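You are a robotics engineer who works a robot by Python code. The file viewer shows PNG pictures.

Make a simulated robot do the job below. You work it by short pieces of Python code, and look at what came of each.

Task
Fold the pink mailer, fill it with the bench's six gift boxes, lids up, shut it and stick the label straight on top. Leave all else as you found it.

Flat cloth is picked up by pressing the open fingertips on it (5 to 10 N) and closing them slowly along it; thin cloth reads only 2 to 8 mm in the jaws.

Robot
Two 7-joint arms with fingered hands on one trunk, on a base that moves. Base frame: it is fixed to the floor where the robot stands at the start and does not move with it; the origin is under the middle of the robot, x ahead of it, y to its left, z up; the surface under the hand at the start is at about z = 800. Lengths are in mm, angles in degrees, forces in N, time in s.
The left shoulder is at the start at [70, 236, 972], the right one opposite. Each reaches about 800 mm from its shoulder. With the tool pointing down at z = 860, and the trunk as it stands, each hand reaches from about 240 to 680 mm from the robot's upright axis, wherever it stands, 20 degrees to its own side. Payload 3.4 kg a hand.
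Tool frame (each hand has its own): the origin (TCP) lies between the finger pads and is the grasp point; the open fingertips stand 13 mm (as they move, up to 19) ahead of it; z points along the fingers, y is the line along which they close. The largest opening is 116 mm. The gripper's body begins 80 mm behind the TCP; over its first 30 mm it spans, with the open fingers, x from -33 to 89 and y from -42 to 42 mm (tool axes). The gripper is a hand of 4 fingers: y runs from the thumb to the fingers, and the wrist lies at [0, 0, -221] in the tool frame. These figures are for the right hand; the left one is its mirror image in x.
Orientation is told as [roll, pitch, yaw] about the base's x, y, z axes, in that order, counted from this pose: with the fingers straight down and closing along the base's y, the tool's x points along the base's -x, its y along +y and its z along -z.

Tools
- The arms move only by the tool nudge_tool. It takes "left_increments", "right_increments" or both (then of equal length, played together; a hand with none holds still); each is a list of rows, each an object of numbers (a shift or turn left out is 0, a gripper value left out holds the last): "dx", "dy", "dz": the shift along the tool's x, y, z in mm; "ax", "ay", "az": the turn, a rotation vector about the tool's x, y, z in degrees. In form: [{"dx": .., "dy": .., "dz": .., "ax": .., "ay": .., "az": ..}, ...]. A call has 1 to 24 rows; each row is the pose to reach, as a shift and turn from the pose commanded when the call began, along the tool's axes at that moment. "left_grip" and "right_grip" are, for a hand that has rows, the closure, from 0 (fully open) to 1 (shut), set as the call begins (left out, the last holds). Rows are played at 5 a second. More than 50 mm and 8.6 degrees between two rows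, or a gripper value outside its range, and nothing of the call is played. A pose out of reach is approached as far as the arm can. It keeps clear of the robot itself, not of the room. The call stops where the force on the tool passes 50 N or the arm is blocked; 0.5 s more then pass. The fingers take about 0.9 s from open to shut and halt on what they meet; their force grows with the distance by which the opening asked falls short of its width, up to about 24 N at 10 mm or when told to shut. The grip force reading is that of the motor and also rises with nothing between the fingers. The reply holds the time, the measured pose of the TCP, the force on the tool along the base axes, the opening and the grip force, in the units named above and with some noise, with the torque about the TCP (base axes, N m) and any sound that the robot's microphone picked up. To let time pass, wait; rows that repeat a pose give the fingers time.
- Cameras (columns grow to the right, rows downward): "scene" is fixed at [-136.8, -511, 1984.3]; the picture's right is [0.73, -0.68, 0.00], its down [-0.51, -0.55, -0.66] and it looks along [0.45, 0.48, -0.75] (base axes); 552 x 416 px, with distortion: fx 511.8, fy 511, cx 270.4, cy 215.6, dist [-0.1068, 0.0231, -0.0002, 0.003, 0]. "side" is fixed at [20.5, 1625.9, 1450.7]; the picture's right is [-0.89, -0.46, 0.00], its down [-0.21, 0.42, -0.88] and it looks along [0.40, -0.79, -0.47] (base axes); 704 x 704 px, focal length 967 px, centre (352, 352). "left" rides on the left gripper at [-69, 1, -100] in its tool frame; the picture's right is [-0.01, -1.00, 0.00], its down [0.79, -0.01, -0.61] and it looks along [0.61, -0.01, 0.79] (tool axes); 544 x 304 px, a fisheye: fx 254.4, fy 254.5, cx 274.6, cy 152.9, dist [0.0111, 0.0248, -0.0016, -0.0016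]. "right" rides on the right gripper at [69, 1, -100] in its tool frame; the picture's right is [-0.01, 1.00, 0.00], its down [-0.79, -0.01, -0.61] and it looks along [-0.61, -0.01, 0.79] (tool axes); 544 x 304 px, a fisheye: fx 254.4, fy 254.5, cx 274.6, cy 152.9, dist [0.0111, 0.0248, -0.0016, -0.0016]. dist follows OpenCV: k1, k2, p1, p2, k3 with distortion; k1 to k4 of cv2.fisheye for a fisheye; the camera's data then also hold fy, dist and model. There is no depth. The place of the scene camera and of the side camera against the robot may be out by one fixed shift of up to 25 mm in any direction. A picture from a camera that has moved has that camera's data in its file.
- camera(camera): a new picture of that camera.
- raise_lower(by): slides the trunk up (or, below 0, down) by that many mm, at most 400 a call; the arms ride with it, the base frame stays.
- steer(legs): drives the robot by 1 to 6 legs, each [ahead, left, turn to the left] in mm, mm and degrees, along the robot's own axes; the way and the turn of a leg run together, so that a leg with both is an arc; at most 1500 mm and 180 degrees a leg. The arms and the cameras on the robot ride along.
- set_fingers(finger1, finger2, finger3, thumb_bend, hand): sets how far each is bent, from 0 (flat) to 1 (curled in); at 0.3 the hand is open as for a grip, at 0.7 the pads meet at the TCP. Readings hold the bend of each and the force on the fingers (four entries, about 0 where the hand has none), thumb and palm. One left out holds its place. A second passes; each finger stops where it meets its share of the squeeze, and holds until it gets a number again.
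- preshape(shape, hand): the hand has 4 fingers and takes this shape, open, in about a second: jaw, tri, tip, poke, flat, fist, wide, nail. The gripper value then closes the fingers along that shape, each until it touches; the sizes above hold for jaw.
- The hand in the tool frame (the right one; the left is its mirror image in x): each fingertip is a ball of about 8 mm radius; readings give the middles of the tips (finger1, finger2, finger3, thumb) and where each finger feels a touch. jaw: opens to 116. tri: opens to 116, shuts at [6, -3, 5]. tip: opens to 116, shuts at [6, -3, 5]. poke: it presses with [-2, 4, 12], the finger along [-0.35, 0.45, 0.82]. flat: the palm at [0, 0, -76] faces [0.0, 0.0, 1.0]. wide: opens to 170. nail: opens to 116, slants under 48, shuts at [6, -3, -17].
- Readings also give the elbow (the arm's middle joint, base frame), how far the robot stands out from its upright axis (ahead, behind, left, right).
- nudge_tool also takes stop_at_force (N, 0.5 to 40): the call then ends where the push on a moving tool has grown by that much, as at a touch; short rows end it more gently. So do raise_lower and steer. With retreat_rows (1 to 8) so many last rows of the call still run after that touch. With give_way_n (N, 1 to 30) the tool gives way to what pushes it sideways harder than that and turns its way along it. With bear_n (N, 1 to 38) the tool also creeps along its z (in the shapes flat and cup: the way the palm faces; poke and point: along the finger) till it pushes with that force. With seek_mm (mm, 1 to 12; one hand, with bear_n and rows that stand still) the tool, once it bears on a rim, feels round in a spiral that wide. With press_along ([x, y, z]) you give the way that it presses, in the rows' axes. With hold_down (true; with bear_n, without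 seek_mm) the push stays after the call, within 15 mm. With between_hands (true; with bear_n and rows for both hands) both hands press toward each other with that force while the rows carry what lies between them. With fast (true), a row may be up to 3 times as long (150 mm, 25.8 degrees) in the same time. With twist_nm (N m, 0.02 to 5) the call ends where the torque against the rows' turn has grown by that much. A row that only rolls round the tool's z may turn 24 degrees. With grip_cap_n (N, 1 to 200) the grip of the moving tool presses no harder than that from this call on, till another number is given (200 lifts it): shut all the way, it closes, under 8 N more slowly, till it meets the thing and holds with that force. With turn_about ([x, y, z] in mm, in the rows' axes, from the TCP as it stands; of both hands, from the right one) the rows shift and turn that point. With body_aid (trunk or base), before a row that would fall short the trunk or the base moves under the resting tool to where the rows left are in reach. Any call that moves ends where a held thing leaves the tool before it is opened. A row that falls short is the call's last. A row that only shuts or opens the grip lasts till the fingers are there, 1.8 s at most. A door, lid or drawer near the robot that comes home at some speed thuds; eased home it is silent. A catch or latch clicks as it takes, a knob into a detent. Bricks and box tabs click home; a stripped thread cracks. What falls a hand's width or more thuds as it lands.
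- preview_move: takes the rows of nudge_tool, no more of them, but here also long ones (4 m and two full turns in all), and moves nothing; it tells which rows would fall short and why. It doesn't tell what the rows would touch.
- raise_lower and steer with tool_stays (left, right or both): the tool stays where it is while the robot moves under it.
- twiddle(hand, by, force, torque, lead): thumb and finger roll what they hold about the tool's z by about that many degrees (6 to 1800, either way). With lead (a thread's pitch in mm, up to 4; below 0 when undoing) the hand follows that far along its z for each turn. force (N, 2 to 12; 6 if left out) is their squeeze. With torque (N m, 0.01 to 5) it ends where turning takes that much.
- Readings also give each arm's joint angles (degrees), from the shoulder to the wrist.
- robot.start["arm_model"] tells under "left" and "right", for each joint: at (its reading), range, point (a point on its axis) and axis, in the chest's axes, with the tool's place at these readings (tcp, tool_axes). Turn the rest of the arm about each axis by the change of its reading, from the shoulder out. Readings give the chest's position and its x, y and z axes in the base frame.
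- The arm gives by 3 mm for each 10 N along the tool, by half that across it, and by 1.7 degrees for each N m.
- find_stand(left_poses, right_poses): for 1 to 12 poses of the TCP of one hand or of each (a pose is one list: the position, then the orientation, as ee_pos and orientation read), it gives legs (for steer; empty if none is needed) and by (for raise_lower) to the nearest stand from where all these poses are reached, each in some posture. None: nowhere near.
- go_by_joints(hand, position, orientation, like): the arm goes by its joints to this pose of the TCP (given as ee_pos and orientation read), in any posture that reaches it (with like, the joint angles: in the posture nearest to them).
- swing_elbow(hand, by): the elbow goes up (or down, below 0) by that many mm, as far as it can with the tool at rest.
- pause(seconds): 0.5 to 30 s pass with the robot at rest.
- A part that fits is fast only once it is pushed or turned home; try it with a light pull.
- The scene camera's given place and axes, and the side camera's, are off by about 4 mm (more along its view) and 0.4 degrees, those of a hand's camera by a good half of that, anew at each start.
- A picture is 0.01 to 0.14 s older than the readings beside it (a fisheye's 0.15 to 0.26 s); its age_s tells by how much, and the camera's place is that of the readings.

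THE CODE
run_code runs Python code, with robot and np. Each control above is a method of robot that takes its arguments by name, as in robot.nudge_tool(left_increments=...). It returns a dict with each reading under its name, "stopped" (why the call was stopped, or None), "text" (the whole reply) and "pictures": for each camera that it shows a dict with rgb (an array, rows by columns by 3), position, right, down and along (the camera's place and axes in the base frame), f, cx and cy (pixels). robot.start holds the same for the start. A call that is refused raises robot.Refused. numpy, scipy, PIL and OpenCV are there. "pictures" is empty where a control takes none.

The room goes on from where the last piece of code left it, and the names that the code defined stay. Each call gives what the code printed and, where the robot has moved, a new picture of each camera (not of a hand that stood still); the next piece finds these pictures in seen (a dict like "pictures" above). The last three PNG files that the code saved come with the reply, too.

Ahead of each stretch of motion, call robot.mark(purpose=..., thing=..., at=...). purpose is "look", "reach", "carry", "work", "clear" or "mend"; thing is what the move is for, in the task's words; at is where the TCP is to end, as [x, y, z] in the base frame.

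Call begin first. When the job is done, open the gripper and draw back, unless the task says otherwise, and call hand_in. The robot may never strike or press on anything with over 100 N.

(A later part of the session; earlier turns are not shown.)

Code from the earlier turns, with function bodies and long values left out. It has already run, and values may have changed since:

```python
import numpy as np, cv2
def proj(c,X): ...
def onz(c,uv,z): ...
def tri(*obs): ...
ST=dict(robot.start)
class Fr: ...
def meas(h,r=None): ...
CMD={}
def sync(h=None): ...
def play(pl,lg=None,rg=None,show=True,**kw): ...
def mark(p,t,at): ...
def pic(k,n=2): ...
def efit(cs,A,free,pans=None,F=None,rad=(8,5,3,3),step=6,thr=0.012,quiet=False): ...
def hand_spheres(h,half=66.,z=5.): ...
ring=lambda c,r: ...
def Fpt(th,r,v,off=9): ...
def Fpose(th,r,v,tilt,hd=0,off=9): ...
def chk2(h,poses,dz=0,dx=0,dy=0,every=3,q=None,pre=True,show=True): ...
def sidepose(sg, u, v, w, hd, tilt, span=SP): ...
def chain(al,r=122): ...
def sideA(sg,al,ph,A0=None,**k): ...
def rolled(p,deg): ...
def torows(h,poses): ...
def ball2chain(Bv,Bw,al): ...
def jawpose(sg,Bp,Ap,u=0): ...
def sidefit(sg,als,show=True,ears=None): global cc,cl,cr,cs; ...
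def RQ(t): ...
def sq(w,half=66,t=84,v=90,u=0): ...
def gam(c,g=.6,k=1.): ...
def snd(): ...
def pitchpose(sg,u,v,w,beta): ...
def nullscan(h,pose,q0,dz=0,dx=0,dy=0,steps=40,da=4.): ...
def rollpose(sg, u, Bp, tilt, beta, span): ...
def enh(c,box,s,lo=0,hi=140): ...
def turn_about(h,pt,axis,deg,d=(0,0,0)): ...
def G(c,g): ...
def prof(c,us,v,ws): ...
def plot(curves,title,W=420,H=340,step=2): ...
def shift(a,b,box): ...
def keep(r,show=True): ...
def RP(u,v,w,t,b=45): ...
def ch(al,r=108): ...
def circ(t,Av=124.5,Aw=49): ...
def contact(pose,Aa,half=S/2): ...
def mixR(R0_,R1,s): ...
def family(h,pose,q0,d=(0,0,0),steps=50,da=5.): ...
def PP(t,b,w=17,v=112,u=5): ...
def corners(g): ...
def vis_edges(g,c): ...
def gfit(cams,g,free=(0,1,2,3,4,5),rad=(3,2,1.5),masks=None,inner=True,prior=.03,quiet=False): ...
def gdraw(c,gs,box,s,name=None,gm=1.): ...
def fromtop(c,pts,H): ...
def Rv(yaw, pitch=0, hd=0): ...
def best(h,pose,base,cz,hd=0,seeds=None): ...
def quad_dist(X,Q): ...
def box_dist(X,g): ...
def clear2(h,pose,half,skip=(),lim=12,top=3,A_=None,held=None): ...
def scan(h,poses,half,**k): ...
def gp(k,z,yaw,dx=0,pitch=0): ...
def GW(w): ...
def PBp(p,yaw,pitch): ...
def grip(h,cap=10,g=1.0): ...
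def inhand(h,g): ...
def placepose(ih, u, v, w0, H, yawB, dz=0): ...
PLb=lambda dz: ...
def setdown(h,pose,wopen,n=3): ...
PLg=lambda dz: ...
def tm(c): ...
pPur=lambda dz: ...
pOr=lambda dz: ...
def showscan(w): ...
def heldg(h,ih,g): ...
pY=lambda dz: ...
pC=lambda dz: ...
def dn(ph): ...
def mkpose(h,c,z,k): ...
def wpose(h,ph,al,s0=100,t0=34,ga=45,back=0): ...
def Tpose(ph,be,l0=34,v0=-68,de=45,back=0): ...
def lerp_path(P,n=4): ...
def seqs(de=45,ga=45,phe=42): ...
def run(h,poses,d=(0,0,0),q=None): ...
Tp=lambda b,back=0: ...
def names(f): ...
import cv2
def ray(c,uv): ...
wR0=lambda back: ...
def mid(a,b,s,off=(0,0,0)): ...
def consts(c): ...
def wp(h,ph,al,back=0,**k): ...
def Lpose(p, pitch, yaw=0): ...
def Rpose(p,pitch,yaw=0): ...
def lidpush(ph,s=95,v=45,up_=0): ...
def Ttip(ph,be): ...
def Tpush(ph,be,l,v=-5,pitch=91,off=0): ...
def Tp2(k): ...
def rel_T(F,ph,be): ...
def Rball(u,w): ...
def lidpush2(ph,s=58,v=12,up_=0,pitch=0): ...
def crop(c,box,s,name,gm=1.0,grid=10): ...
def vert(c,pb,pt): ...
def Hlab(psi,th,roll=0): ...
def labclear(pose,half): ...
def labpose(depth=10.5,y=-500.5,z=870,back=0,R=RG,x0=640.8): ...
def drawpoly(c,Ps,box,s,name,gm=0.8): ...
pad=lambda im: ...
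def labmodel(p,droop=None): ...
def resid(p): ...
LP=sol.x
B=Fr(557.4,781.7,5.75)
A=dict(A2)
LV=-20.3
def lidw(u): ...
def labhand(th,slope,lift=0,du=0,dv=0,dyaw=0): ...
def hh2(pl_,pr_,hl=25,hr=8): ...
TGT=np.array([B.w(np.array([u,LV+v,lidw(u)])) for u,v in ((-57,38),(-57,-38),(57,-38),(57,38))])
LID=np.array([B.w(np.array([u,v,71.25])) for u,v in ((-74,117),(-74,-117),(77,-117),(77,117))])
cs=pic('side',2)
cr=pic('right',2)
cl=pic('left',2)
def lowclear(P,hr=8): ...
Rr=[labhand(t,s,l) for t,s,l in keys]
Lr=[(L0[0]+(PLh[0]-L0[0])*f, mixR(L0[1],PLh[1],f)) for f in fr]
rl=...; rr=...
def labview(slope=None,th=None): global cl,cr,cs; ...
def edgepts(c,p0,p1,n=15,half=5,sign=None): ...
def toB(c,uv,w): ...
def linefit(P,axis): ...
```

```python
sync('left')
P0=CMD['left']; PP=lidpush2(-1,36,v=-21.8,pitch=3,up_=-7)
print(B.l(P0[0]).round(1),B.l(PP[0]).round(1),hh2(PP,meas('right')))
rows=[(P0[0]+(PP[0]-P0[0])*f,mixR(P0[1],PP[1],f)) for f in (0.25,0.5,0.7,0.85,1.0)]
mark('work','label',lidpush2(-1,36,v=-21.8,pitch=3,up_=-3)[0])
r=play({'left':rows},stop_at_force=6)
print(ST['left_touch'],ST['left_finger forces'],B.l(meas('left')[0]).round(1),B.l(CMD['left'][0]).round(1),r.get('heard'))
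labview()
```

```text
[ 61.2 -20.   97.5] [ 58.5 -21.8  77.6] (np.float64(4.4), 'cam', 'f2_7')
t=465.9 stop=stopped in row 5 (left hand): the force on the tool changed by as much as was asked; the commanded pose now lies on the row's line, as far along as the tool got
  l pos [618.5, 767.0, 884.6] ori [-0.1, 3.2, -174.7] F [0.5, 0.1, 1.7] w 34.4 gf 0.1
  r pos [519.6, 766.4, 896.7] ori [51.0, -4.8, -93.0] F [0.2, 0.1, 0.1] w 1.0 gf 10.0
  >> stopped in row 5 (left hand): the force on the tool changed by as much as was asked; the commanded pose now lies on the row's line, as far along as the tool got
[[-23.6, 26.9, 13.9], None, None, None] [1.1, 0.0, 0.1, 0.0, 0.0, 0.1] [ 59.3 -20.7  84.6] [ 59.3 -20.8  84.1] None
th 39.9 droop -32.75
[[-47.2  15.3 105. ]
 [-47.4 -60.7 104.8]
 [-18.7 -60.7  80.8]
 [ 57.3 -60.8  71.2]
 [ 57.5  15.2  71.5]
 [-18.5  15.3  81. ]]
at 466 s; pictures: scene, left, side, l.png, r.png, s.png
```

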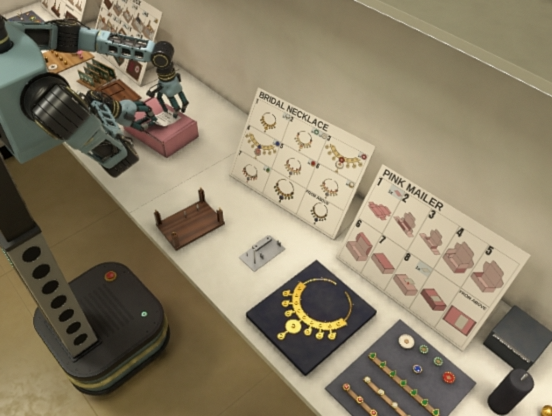

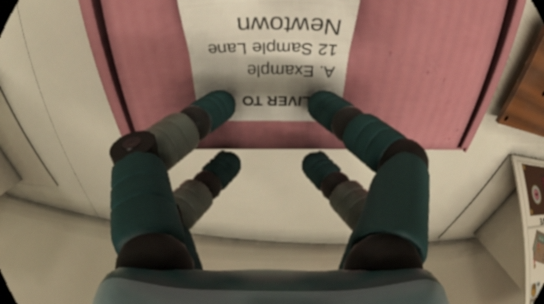

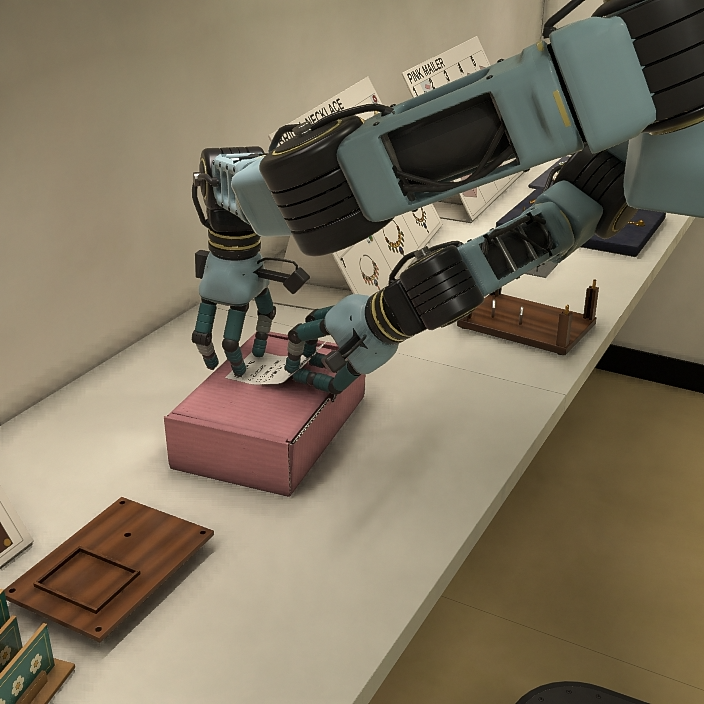

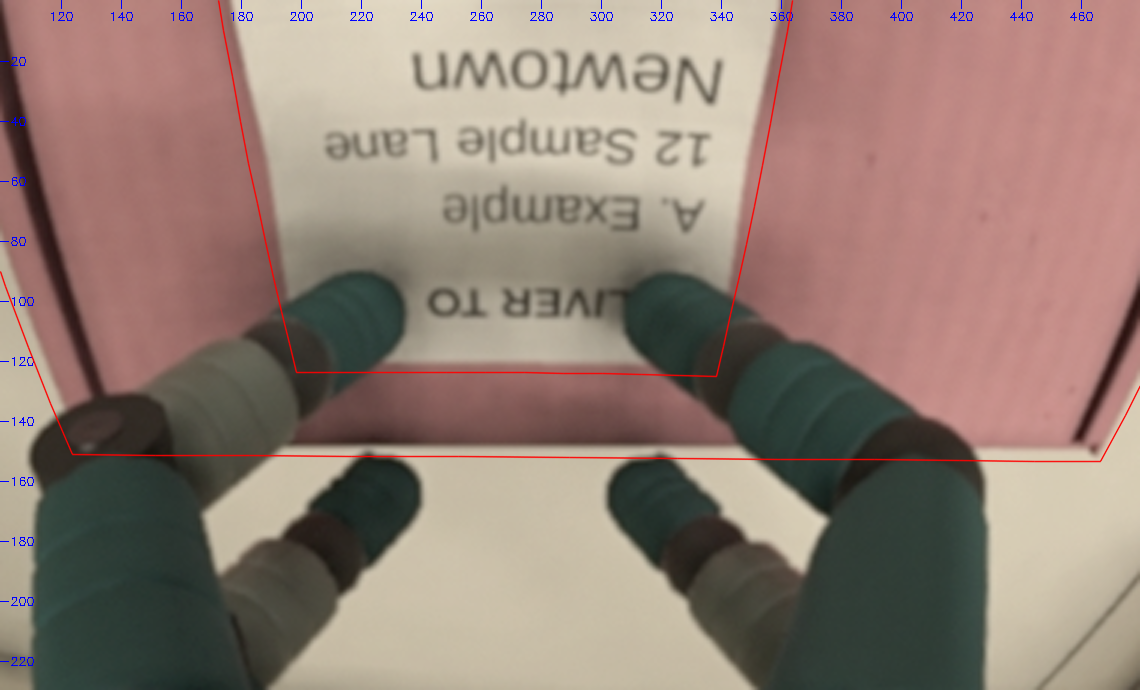

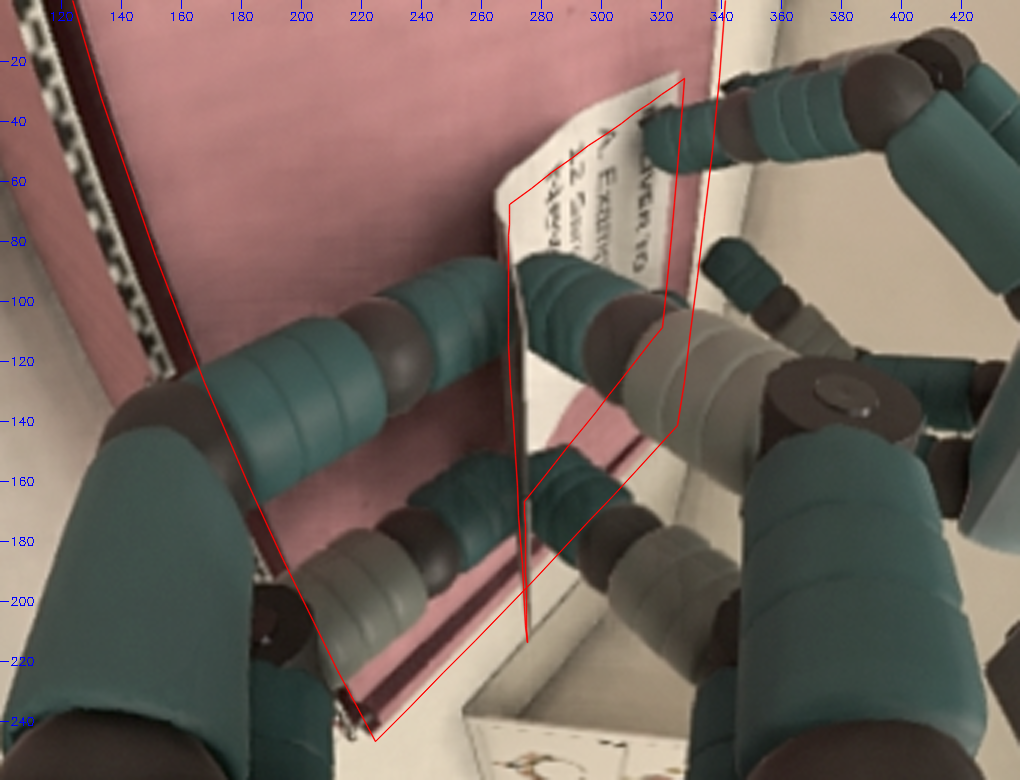

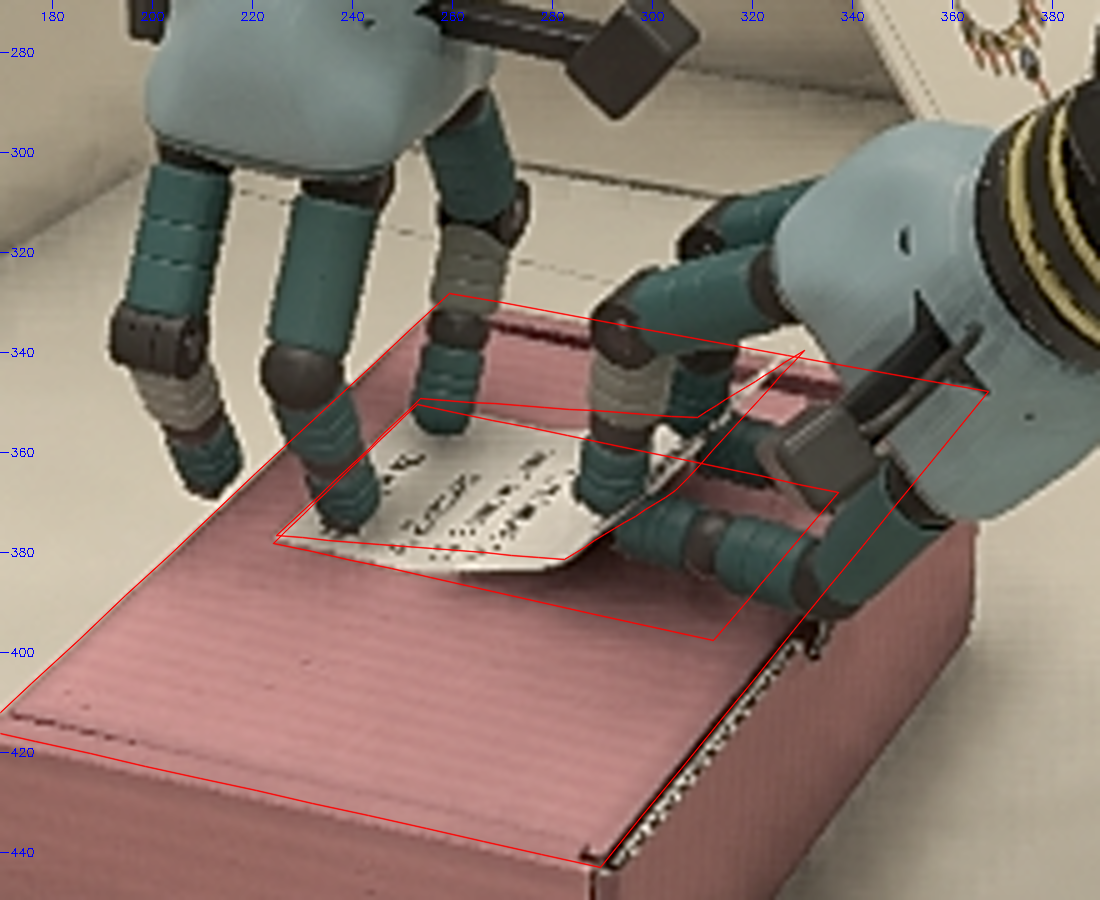

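```python
pl_=meas('left'); pr_=meas('right')
for dz in (0,2,4):
    for hr in (8,14,18):
        print(dz,hr,hh2((pl_[0]-[0,0,dz],pl_[1]),pr_,25,hr))
for d in (5,10,20,30,50):
    print(d,hh2((pl_[0]-[0,0,2],pl_[1]),(pr_[0]-d*pr_[1][:,2],pr_[1]),25,18), hh2((pl_[0]-[0,0,2],pl_[1]),(pr_[0]+B.R@np.array([-d*np.cos(.5),0,d*np.sin(.5)]),pr_[1]),25,18))
crop(cr,(400,130,544,304),5,'r.png')
```

```text
0 8 (np.float64(10.5), 'cam', 'f2_7')
0 14 (np.float64(5.8), 'cam', 'f2_7')
0 18 (np.float64(2.9), 'cam', 'f2_7')
2 8 (np.float64(8.7), 'cam', 'f2_7')
2 14 (np.float64(4.1), 'cam', 'f2_7')
2 18 (np.float64(1.2), 'cam', 'f2_7')
4 8 (np.float64(7.0), 'cam', 'f2_7')
4 14 (np.float64(2.4), 'cam', 'f2_7')
4 18 (np.float64(-0.5), 'cam', 'f2_7')
5 (np.float64(0.7), 'cam', 'f2_7') (np.float64(1.8), 'cam', 'f2_7')
10 (np.float64(0.9), 'cam', 'f2_7') (np.float64(3.1), 'cam', 'f2_7')
20 (np.float64(3.7), 'cam', 'f2_7') (np.float64(7.5), 'cam', 'f2_7')
30 (np.float64(8.8), 'cam', 'f2_7') (np.float64(13.7), 'cam', 'f2_7')
50 (np.float64(23.3), 'cam', 'f2_7') (np.float64(29.4), 'cam', 'f2_7')
at 466 s; pictures: r.png
```

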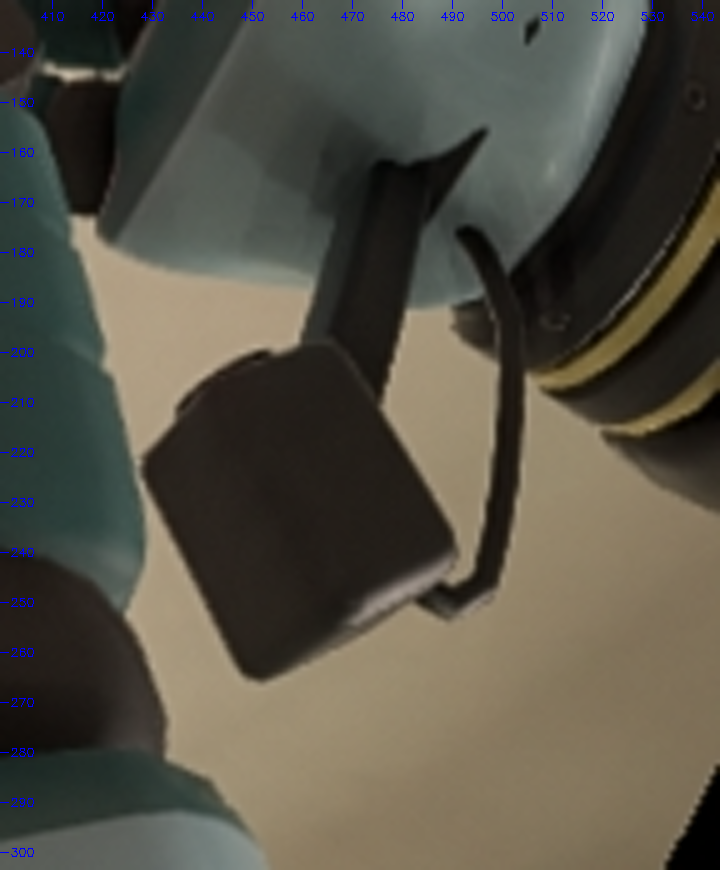

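```python
for a,b in [((428,222),(292.5,293)),((450,265),(309,275)),((464,198),(281,280))]:
    try:
        X=tri((cr,a),(cs,b)); X=X[0] if isinstance(X,tuple) else X; print(a,B.l(X).round(1), (pl_[1].T@(X-pl_[0])).round(1), proj(cr,X[None]).round(1), proj(cs,X[None]).round(1))
    except Exception as e: print(e)
for hr in (8,17):
    S,N=hand_spheres('right',hr)
    for n in ('f2_7','f2_8','f2_9','f1_7'):
        i=N.index(n); print(hr,n,B.l(pr_[1]@S[i,:3]+pr_[0]).round(1),S[i,3])
```

```text
(428, 222) [-20.8 -23.1 179.3] [-74.7   2.8 -99. ] [[429.4 213.7]] [[295.7 291.6]]
(450, 265) [-35.7 -29.1 200.1] [ -88.3    8.9 -120.6] [[450.3 264.1]] [[309.3 274.9]]
(464, 198) [ -4.8 -18.5 193.1] [ -58.    -2.  -111.9] [[464.  198.1]] [[280.9 280. ]]
8 f2_7 [-37.1 -26.7 148. ] 11.0
8 f2_8 [-45.2 -25.1 151.5] 10.5
8 f2_9 [-53.3 -23.6 155.1] 10.5
8 f1_7 [-31.3  10.7 144.8] 11.0
17 f2_7 [-34.7 -26.5 154.5] 11.0
17 f2_8 [-43.2 -25.  157. ] 10.5
17 f2_9 [-51.7 -23.5 159.5] 10.5
17 f1_7 [-28.9  10.9 151.3] 11.0
at 466 s; pictures: none, as the robot has not moved
```

```python
P0=CMD['left']
rows=[(P0[0]-[0,0,d],P0[1]) for d in (2.5,4.5,5.5)]
mark('work','label',rows[-1][0]+[0,0,3])
r=play({'left':rows})
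print(ST['left_touch'],ST['left_finger forces'],B.l(meas('left')[0]).round(1),r.get('heard'))
fz=ST['left_force'][2]
if fz>3:
    mark('clear','label',meas('right')[0])
    r=robot.set_fingers(finger1=0.62,finger2=0.62,hand='right'); keep(r)
    print(r['stopped'],r['right_fingertips'],r['right_bend'],r['right_finger forces'],r['right_force'],r['left_force'],r.get('heard'))
labview()
```

```text
t=466.7 stop=None
  l pos [618.3, 766.9, 884.4] ori [0.2, 2.9, -174.6] F [1.2, 0.2, 14.0] w 34.7 gf 0.0
  r pos [519.3, 766.3, 896.7] ori [51.2, -4.8, -92.8] F [0.6, 1.9, -1.2] w 0.7 gf 10.3
[[-22.6, 26.8, 14.0], None, None, [-23.1, -27.4, 12.5]] [7.8, 0.0, 0.0, 0.1, 5.8, 0.0] [ 59.1 -20.8  84.4] None
t=467.6 stop=None
  l pos [618.3, 767.2, 884.5] ori [-0.3, 2.8, -174.6] F [0.6, -0.5, 14.2] w 34.1 gf 0.1
  r pos [519.1, 766.3, 896.8] ori [51.2, -4.9, -92.9] F [1.0, 0.8, -0.2] w 1.3 gf 1.4
None [[19.2, 12.7, 5.1], [-19.0, 14.4, 4.0], [-18.6, -4.5, 3.0], [17.6, -3.7, 2.0]] [0.67, 0.66, 0.72, 0.74] [0.0, 0.1, 1.2, 0.0, 1.1, 0.0] [1.0, 0.8, -0.2] [0.6, -0.5, 14.2] None
th 39.7 droop -32.25
[[-47.8  15.2 105. ]
 [-47.8 -60.8 105. ]
 [-19.  -60.7  81.1]
 [ 56.9 -60.7  71.1]
 [ 56.9  15.3  71.2]
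 [-19.   15.3  81.1]]
at 468 s; pictures: scene, side, l.png, r.png, s.png
```

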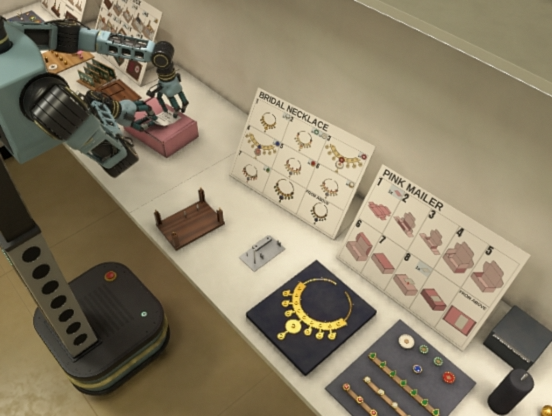

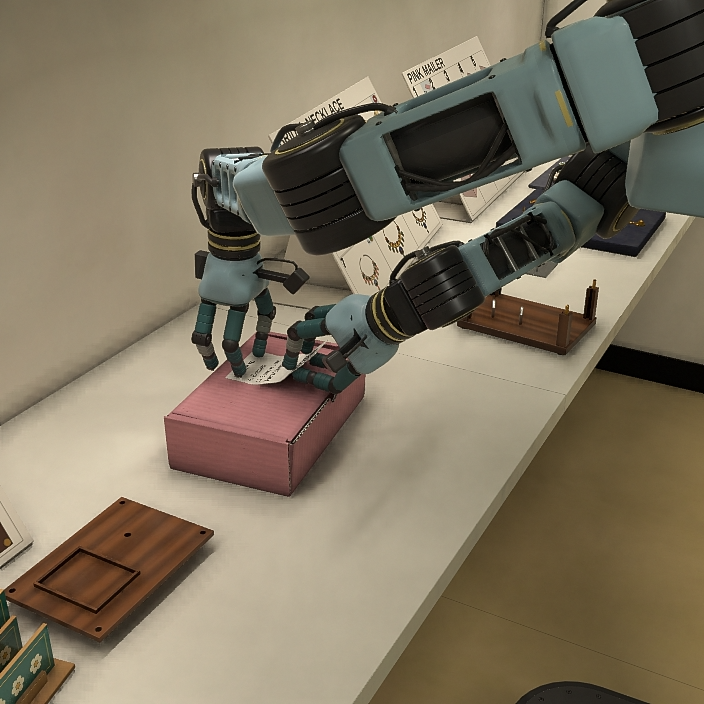

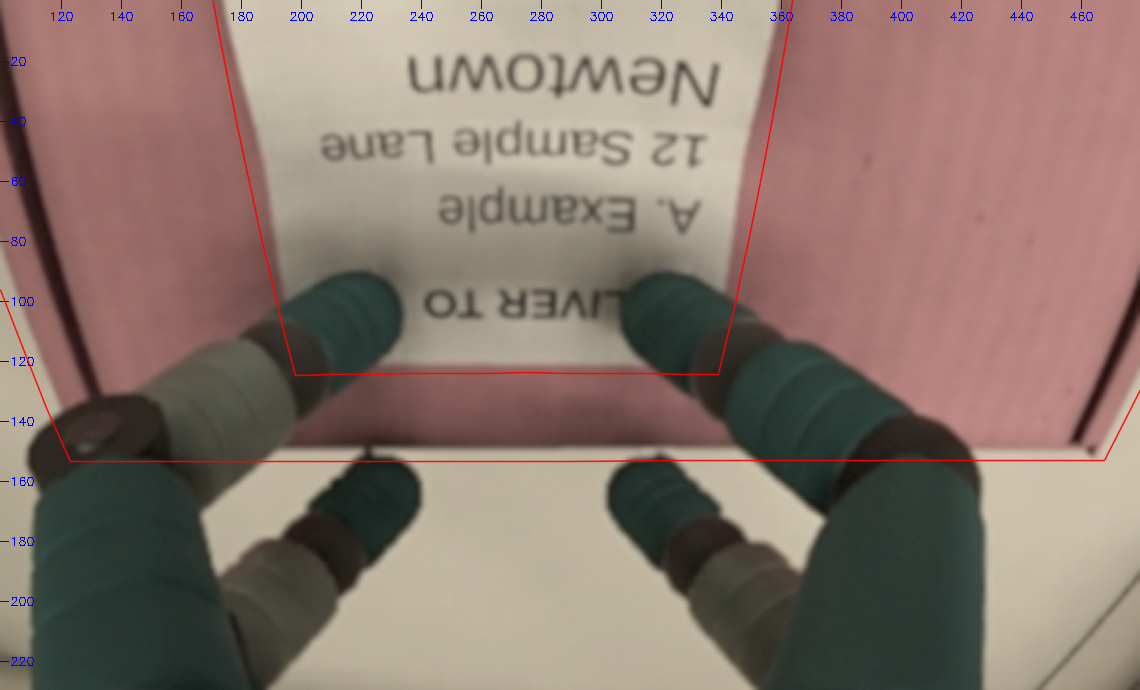

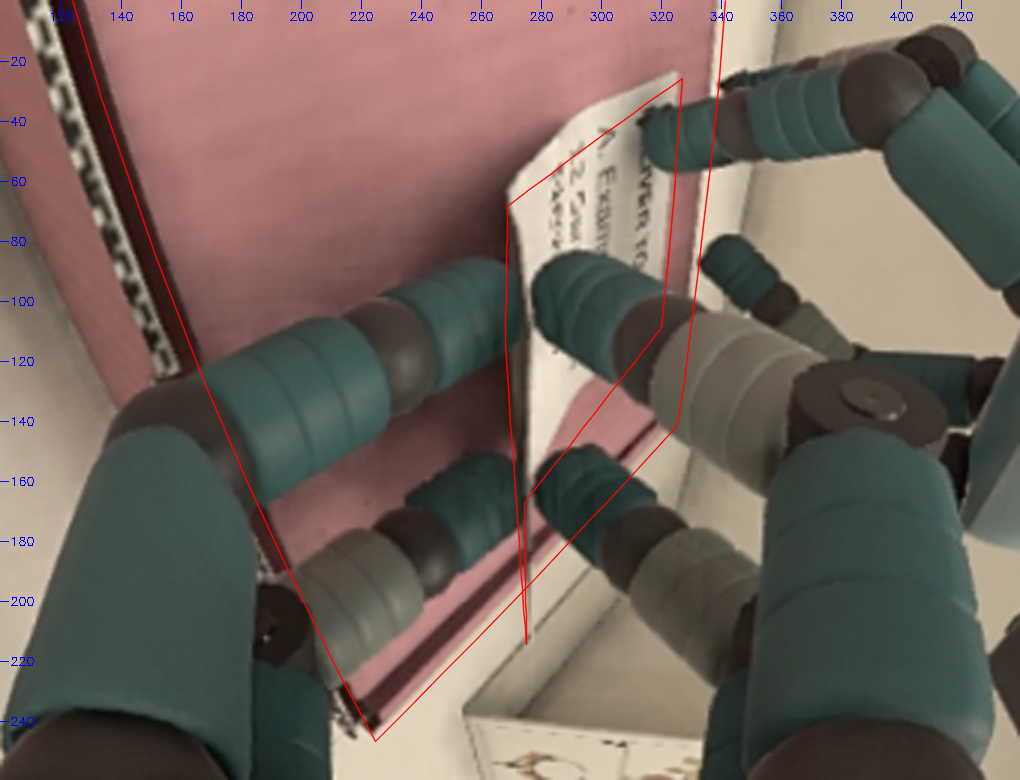

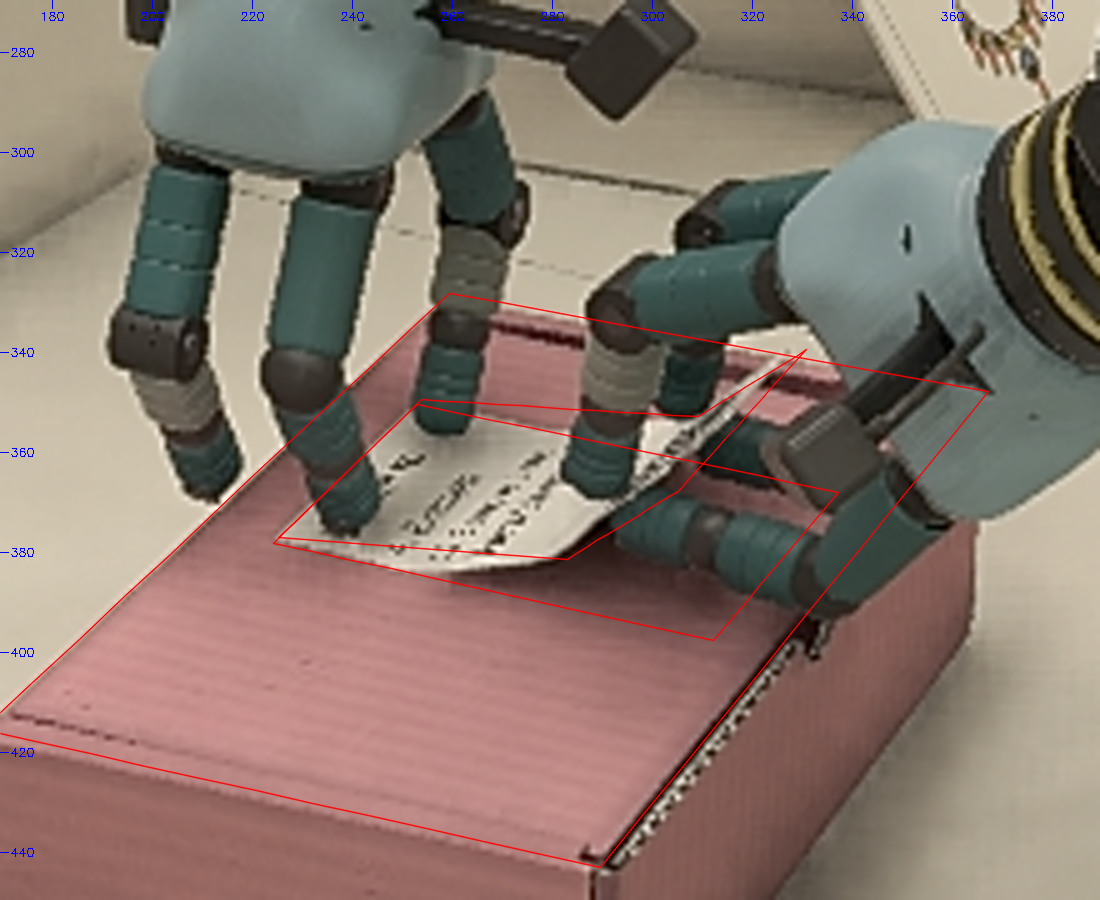

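```python
sync('right')
P0=CMD['right']; zb=P0[1][:,2]
offs=[(3,0),(9,0),(17,0),(27,1),(40,4),(55,8),(66,11)]
rows=[(P0[0]-d*zb+np.array([0,0,h])*0.5,P0[1]) for d,h in offs]
for p in rows: print(B.l(p[0]).round(1),hh2(meas('left'),p,25,15)[0],lowclear(p)[0][:2])
print(robot.preview_move(right_increments=torows('right',rows))['text'][:200])
mark('clear','label',rows[-1][0])
r=play({'right':rows})
print(ST['right_finger forces'],ST['left_finger forces'],r.get('heard'))
def labview2():
    global cs,cl
    cs=pic('side',2); cl=pic('left',2)
    drawpoly(cs,[TGT,LID],(150,290,390,510),4,'s.png')
    drawpoly(cl,[TGT,LID],(0,0,544,304),2,'l.png')
labview2()
```

```text
[-41.9 -11.   98.7] 5.4 (np.float64(5.5), 'th_6')
[-46.5 -10.  102.4] 5.2 (np.float64(10.0), 'th_5')
[-52.6  -8.6 107.4] 6.5 (np.float64(15.9), 'th_4')
[-60.2  -6.9 114.2] 10.1 (np.float64(23.7), 'th_3')
[-70.1  -4.7 123.8] 17.6 (np.float64(34.5), 'th_2')
[-81.6  -2.1 135.1] 29.3 (np.float64(47.4), 'th_1')
[-90.   -0.3 143.5] 36.8 (np.float64(57.0), 'th_0')
every row is in reach
right fingertips at the last pose, as now bent (base frame): [[481.0, 792.0, 949.0], [480.0, 754.0, 952.0], [468.0, 754.0, 939.0], [470.0, 791.0, 937.0]]
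t=470.3 stop=None
  l pos [617.8, 767.2, 884.1] ori [-0.4, 2.8, -174.6] F [-2.7, 1.4, 14.1] w 33.5 gf 0.1
  r pos [469.1, 773.6, 942.9] ori [51.2, -4.9, -92.9] F [0.6, 1.4, 0.2] w 8.3 gf 0.2
[0.0, 0.0, 0.6, 0.1, 0.8, 0.0] [6.6, 0.0, 0.0, 0.0, 8.0, 0.0] None
at 470 s; pictures: scene, right, side, s.png, l.png
```

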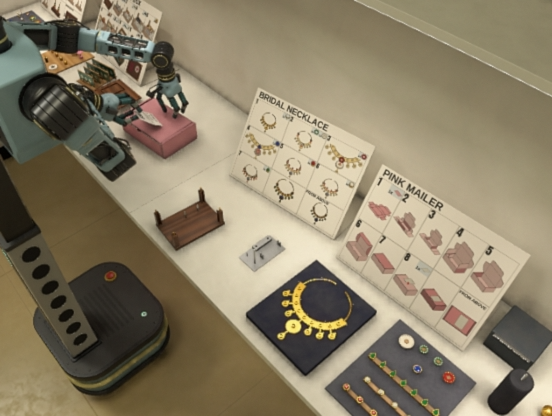

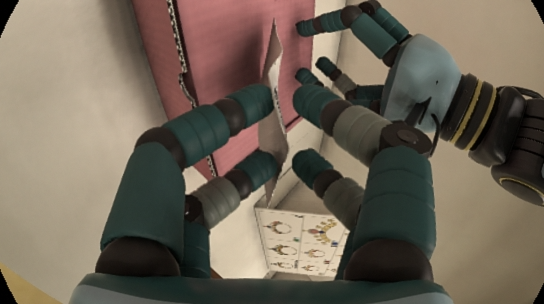

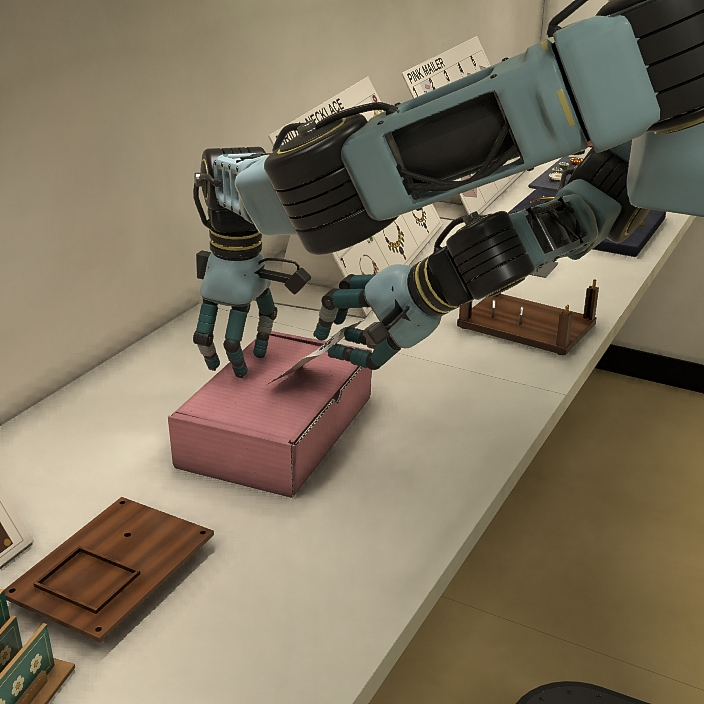

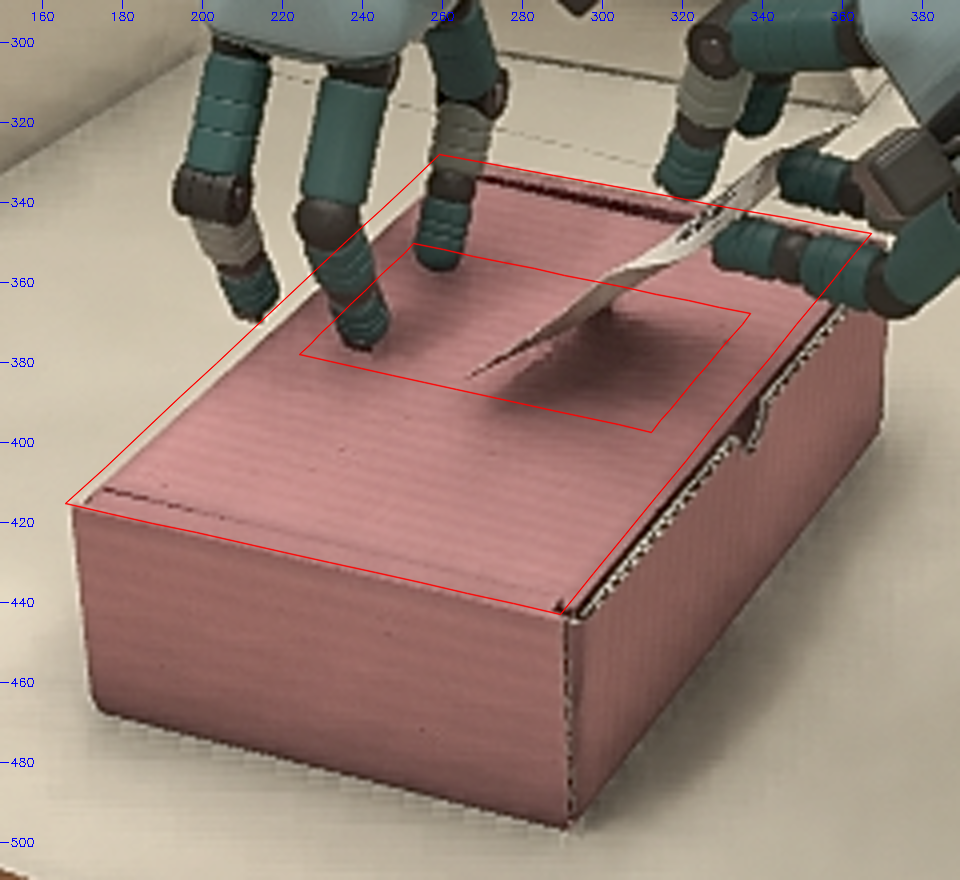

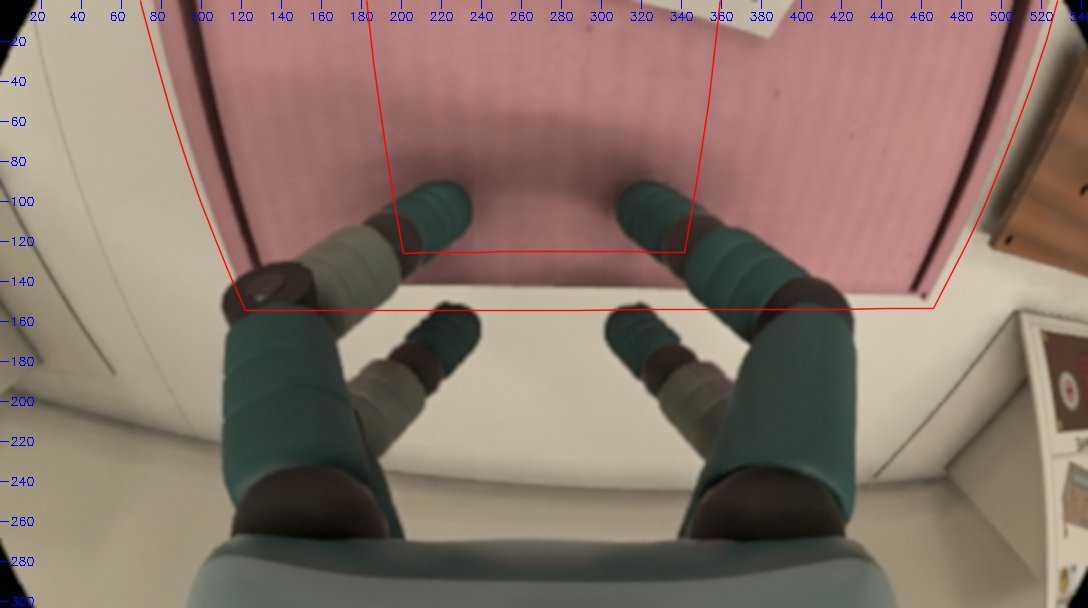

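```python
cr=pic('right',4); cs=pic('side',4); cc=pic('scene',4)
crop(cr,(210,0,350,230),5,'r.png',gm=0.7)
crop(cs,(255,295,385,400),8,'s.png',gm=0.8)
crop(cc,(110,85,190,150),12,'c.png',gm=0.8)
print(ST['right_fingertips'],ST['right_touch'],ST['right_bend'],ST['right_finger forces'])
print(r['text'])
```

```text
[[18.7, 19.2, 3.8], [-19.3, 19.4, 4.2], [-18.8, -2.9, 2.7], [18.7, -4.4, 3.0]] [None, None, [-20.2, 3.0, 3.6], [21.6, 2.6, 2.7]] [0.63, 0.62, 0.72, 0.74] [0.0, 0.0, 0.6, 0.1, 0.8, 0.0]
t: 470.3
left_ee_pos: [617.8, 767.2, 884.1]
left_orientation: [-0.4, 2.8, -174.6]
left_force: [-2.7, 1.4, 14.1]
left_torque: [0.07, 0.36, -0.06]
left_gripper_width: 33.5
left_finger_force: 0.1
left_shape: jaw
left_bend: [0.59, 0.58, 0.59, 0.58]
left_finger forces: [6.6, 0.0, 0.0, 0.0, 8.0, 0.0]
left_fingertips: [[-19.2, 24.4, 4.8], [19.6, 25.2, 5.2], [17.9, -25.3, 4.9], [-18.8, -25.2, 4.8]]
left_touch: [[-22.4, 26.5, 13.3], -, -, [-22.9, -27.8, 13.9]]
left_joint angles: [63.1, 16.0, -83.1, 60.5, 65.2, -75.3, -38.6]
left_elbow: [379.4, 956.6, 1190.0]
right_ee_pos: [469.1, 773.6, 942.9]
right_orientation: [51.2, -4.9, -92.9]
right_force: [0.6, 1.4, 0.2]
right_torque: [0.03, 0.04, 0.02]
right_gripper_width: 8.3
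right_finger_force: 0.2
right_shape: fingers
right_bend: [0.63, 0.62, 0.72, 0.74]
right_finger forces: [0.0, 0.0, 0.6, 0.1, 0.8, 0.0]
right_fingertips: [[18.7, 19.2, 3.8], [-19.3, 19.4, 4.2], [-18.8, -2.9, 2.7], [18.7, -4.4, 3.0]]
right_touch: [-, -, [-20.2, 3.0, 3.6], [21.6, 2.6, 2.7]]
right_joint angles: [23.4, -6.7, -80.2, 88.7, -29.5, -95.5, 77.0]
right_elbow: [251.5, 495.7, 1061.6]
right joints allow a turn about the tool's z of: [0.0, -300.0]
trunk travel left (down, up): [-812.0, 128.0]
robot x, y, heading: [66.8, 669.7, 0.2]
stands out: [591.0, 263.0, 354.0, 294.0]
chest position: [68.8, 669.7, 1305.1]
chest axes: [[1.0, 0.0031, -0.0002], [-0.0031, 1.0, -0.0006], [0.0002, 0.0006, 1.0]]
at 470 s; pictures: r.png, s.png, c.png
```

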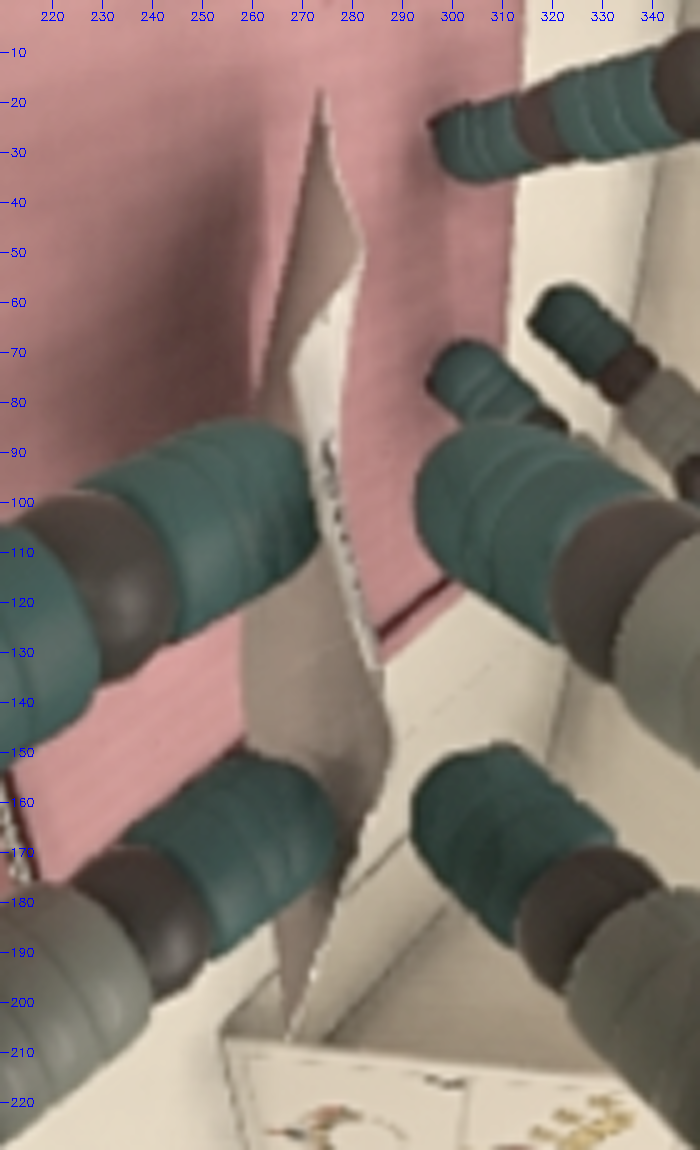

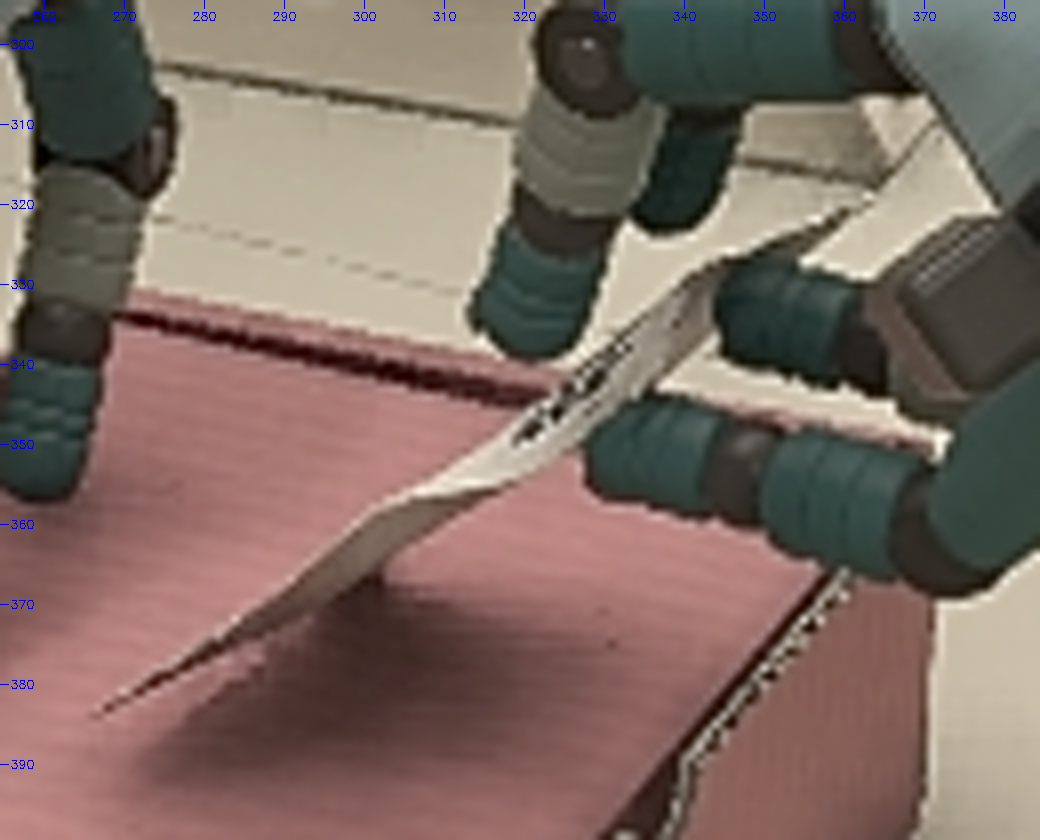

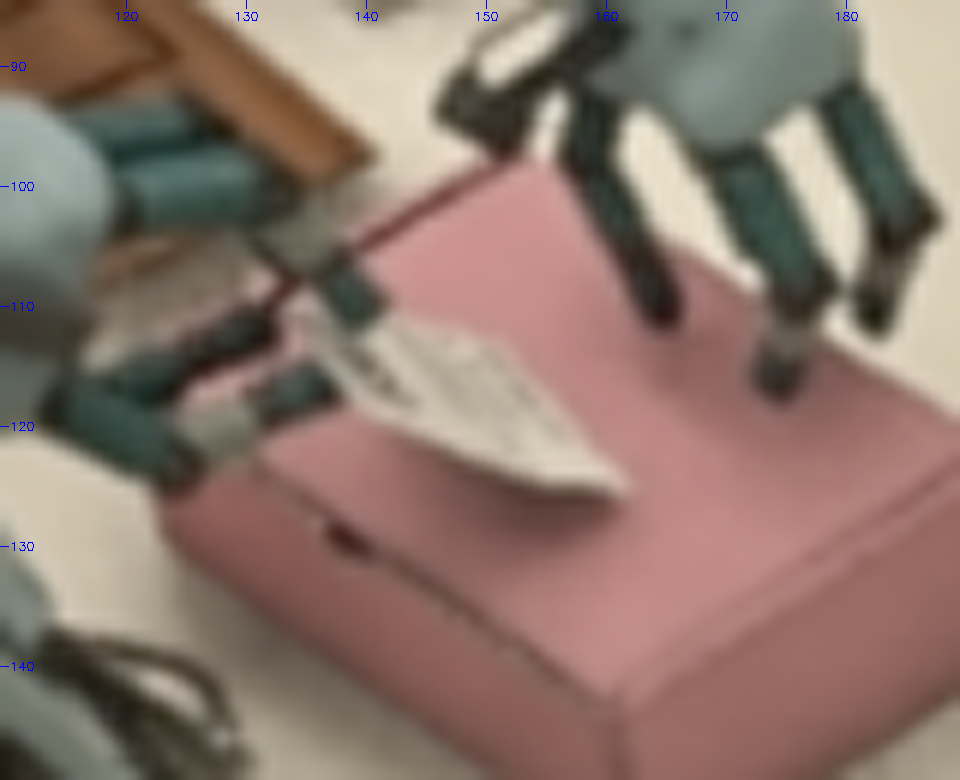

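```python
cl=pic('left',4)
e=edgepts(cl,(205,141),(370,145),n=20,half=4); e2=edgepts(cl,(425,146),(450,147),n=5,half=4)
P=toB(cl,np.vstack([e,e2]),71.3); print('lid rear',linefit(P,1)); a=np.polyfit(P[:,1],P[:,0],1); print(a)
print('corner dot',toB(cl,[(461,147)],70))
print('label far-left corner (left cam)+(side)',B.l(tri((cl,(383,18.5)),(cs,(266,384)))[0] if isinstance(tri((cl,(383,18.5)),(cs,(266,384))),tuple) else tri((cl,(383,18.5)),(cs,(266,384)))))
def T(*o):
    X=tri(*o); X=X[0] if isinstance(X,tuple) else X
    return X
pr_=meas('right')
for n,o in dict(FL=[(cl,(383,18.5)),(cs,(266,384)),(cr,(274,17))],FR=[(cs,(302,367)),(cc,(161.8,125.3))],NR=[(cs,(363,318.5)),(cr,(267,207))],NM=[(cs,(342,327)),(cr,(288,148))],L1=[(cs,(303,357)),(cr,(282,49))],L2=[(cs,(321,353)),(cr,(267,73))]).items():
    X=T(*o); print(n,B.l(X).round(1),(pr_[1].T@(X-pr_[0])).round(1),[ (proj(c,X[None])[0]-p).round(1) for c,p in o])
Q=labmodel(LP,0)[0]; print(Q.round(1))
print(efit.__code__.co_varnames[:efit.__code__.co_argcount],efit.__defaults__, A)
```

```text
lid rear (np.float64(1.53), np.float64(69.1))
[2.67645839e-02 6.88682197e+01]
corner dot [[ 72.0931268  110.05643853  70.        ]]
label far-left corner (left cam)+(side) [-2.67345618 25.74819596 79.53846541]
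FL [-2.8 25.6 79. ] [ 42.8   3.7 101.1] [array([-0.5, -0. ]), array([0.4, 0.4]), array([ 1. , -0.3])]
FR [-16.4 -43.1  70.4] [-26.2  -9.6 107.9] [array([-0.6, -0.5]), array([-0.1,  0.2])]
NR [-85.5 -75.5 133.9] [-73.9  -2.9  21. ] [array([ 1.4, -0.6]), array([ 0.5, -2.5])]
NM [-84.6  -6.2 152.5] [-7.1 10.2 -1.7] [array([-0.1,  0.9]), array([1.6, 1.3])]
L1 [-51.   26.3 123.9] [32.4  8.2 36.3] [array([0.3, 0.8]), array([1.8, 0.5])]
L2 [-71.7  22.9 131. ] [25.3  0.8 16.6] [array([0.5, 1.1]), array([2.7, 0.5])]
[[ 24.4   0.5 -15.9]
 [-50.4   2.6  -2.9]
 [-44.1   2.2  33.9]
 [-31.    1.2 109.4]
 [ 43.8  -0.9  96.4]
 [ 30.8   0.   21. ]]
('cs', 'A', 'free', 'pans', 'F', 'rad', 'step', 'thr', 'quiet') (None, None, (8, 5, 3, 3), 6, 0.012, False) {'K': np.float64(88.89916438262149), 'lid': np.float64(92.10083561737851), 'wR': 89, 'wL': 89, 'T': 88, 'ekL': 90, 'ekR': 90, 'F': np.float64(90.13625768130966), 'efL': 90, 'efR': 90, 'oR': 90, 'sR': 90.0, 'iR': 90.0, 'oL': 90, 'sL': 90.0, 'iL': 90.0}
at 470 s; pictures: none, as the robot has not moved
```

```python
Bold=B
o=Bold.w(np.array([-5.6,0,0.])); B=Fr(o[0],o[1],5.75-1.12); B.o[2]=800
def polys():
    global TGT,LID
    LID=np.array([B.w(np.array(p,float)) for p in [(-74,117,71.2),(-74,-117,71.2),(75,-117,71.2),(75,117,71.2)]])
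    TGT=np.array([B.w(np.array([u,v,lidw(u)])) for u,v in [(-57,LV+38),(-57,LV-38),(57,LV-38),(57,LV+38)]])
polys()
LP0=LP.copy(); LP=LP.copy(); LP[0],LP[1],LP[2],LP[3]=-8.2,2.5,-8.0,8.3
print(labmodel(LP,0)[0].round(1))
for th,sl in [(40,7),(40,12),(42,10),(44,9),(46,8),(46,11)]:
    P=labhand(th,sl); print(th,sl,B.l(P[0]).round(1),lowclear(P,4)[0][:2],lowclear(P,18)[0][:2],lowclear(P,22)[0][:2],[hh2(lidpush2(-1,s_,v=LV,pitch=2),P,25,19)[0] for s_ in (30,36,42)])
drawpoly(cs,[TGT,LID],(150,290,390,510),4,'s.png'); drawpoly(cl,[TGT,LID],(0,0,544,304),2,'l.png')
```

```text
[[ 2.940e+01  1.400e+00 -1.350e+01]
 [-4.580e+01  3.600e+00 -2.500e+00]
 [-4.040e+01  3.100e+00  3.450e+01]
 [-2.930e+01  2.200e+00  1.103e+02]
 [ 4.580e+01  1.000e-01  9.930e+01]
 [ 3.480e+01  1.000e+00  2.350e+01]]
40 7 [-42.1 -13.3  97. ] (np.float64(5.5), 'th_7') (np.float64(0.4), 'th_4') (np.float64(-1.6), 'th_2') [np.float64(9.3), np.float64(5.7), np.float64(2.7)]
40 12 [-41.  -13.3 103.6] (np.float64(11.2), 'th_7') (np.float64(6.8), 'th_5') (np.float64(5.0), 'th_1') [np.float64(3.9), np.float64(-0.1), np.float64(-3.4)]
42 10 [-40.9 -13.3 101.8] (np.float64(11.0), 'th_7') (np.float64(6.2), 'th_4') (np.float64(3.5), 'th_0') [np.float64(3.9), np.float64(0.3), np.float64(-2.5)]
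44 9 [-40.5 -13.3 101.3] (np.float64(11.9), 'th_7') (np.float64(6.1), 'th_0') (np.float64(3.3), 'th_0') [np.float64(3.0), np.float64(-0.2), np.float64(-2.5)]
46 8 [-40.1 -13.3 100.7] (np.float64(12.8), 'th_7') (np.float64(5.8), 'th_0') (np.float64(3.0), 'th_0') [np.float64(2.4), np.float64(-0.4), np.float64(-2.3)]
46 11 [-39.4 -13.3 104.6] (np.float64(16.5), 'th_7') (np.float64(9.8), 'th_0') (np.float64(7.0), 'th_0') [np.float64(-1.1), np.float64(-4.1), np.float64(-6.1)]
at 470 s; pictures: s.png, l.png
```

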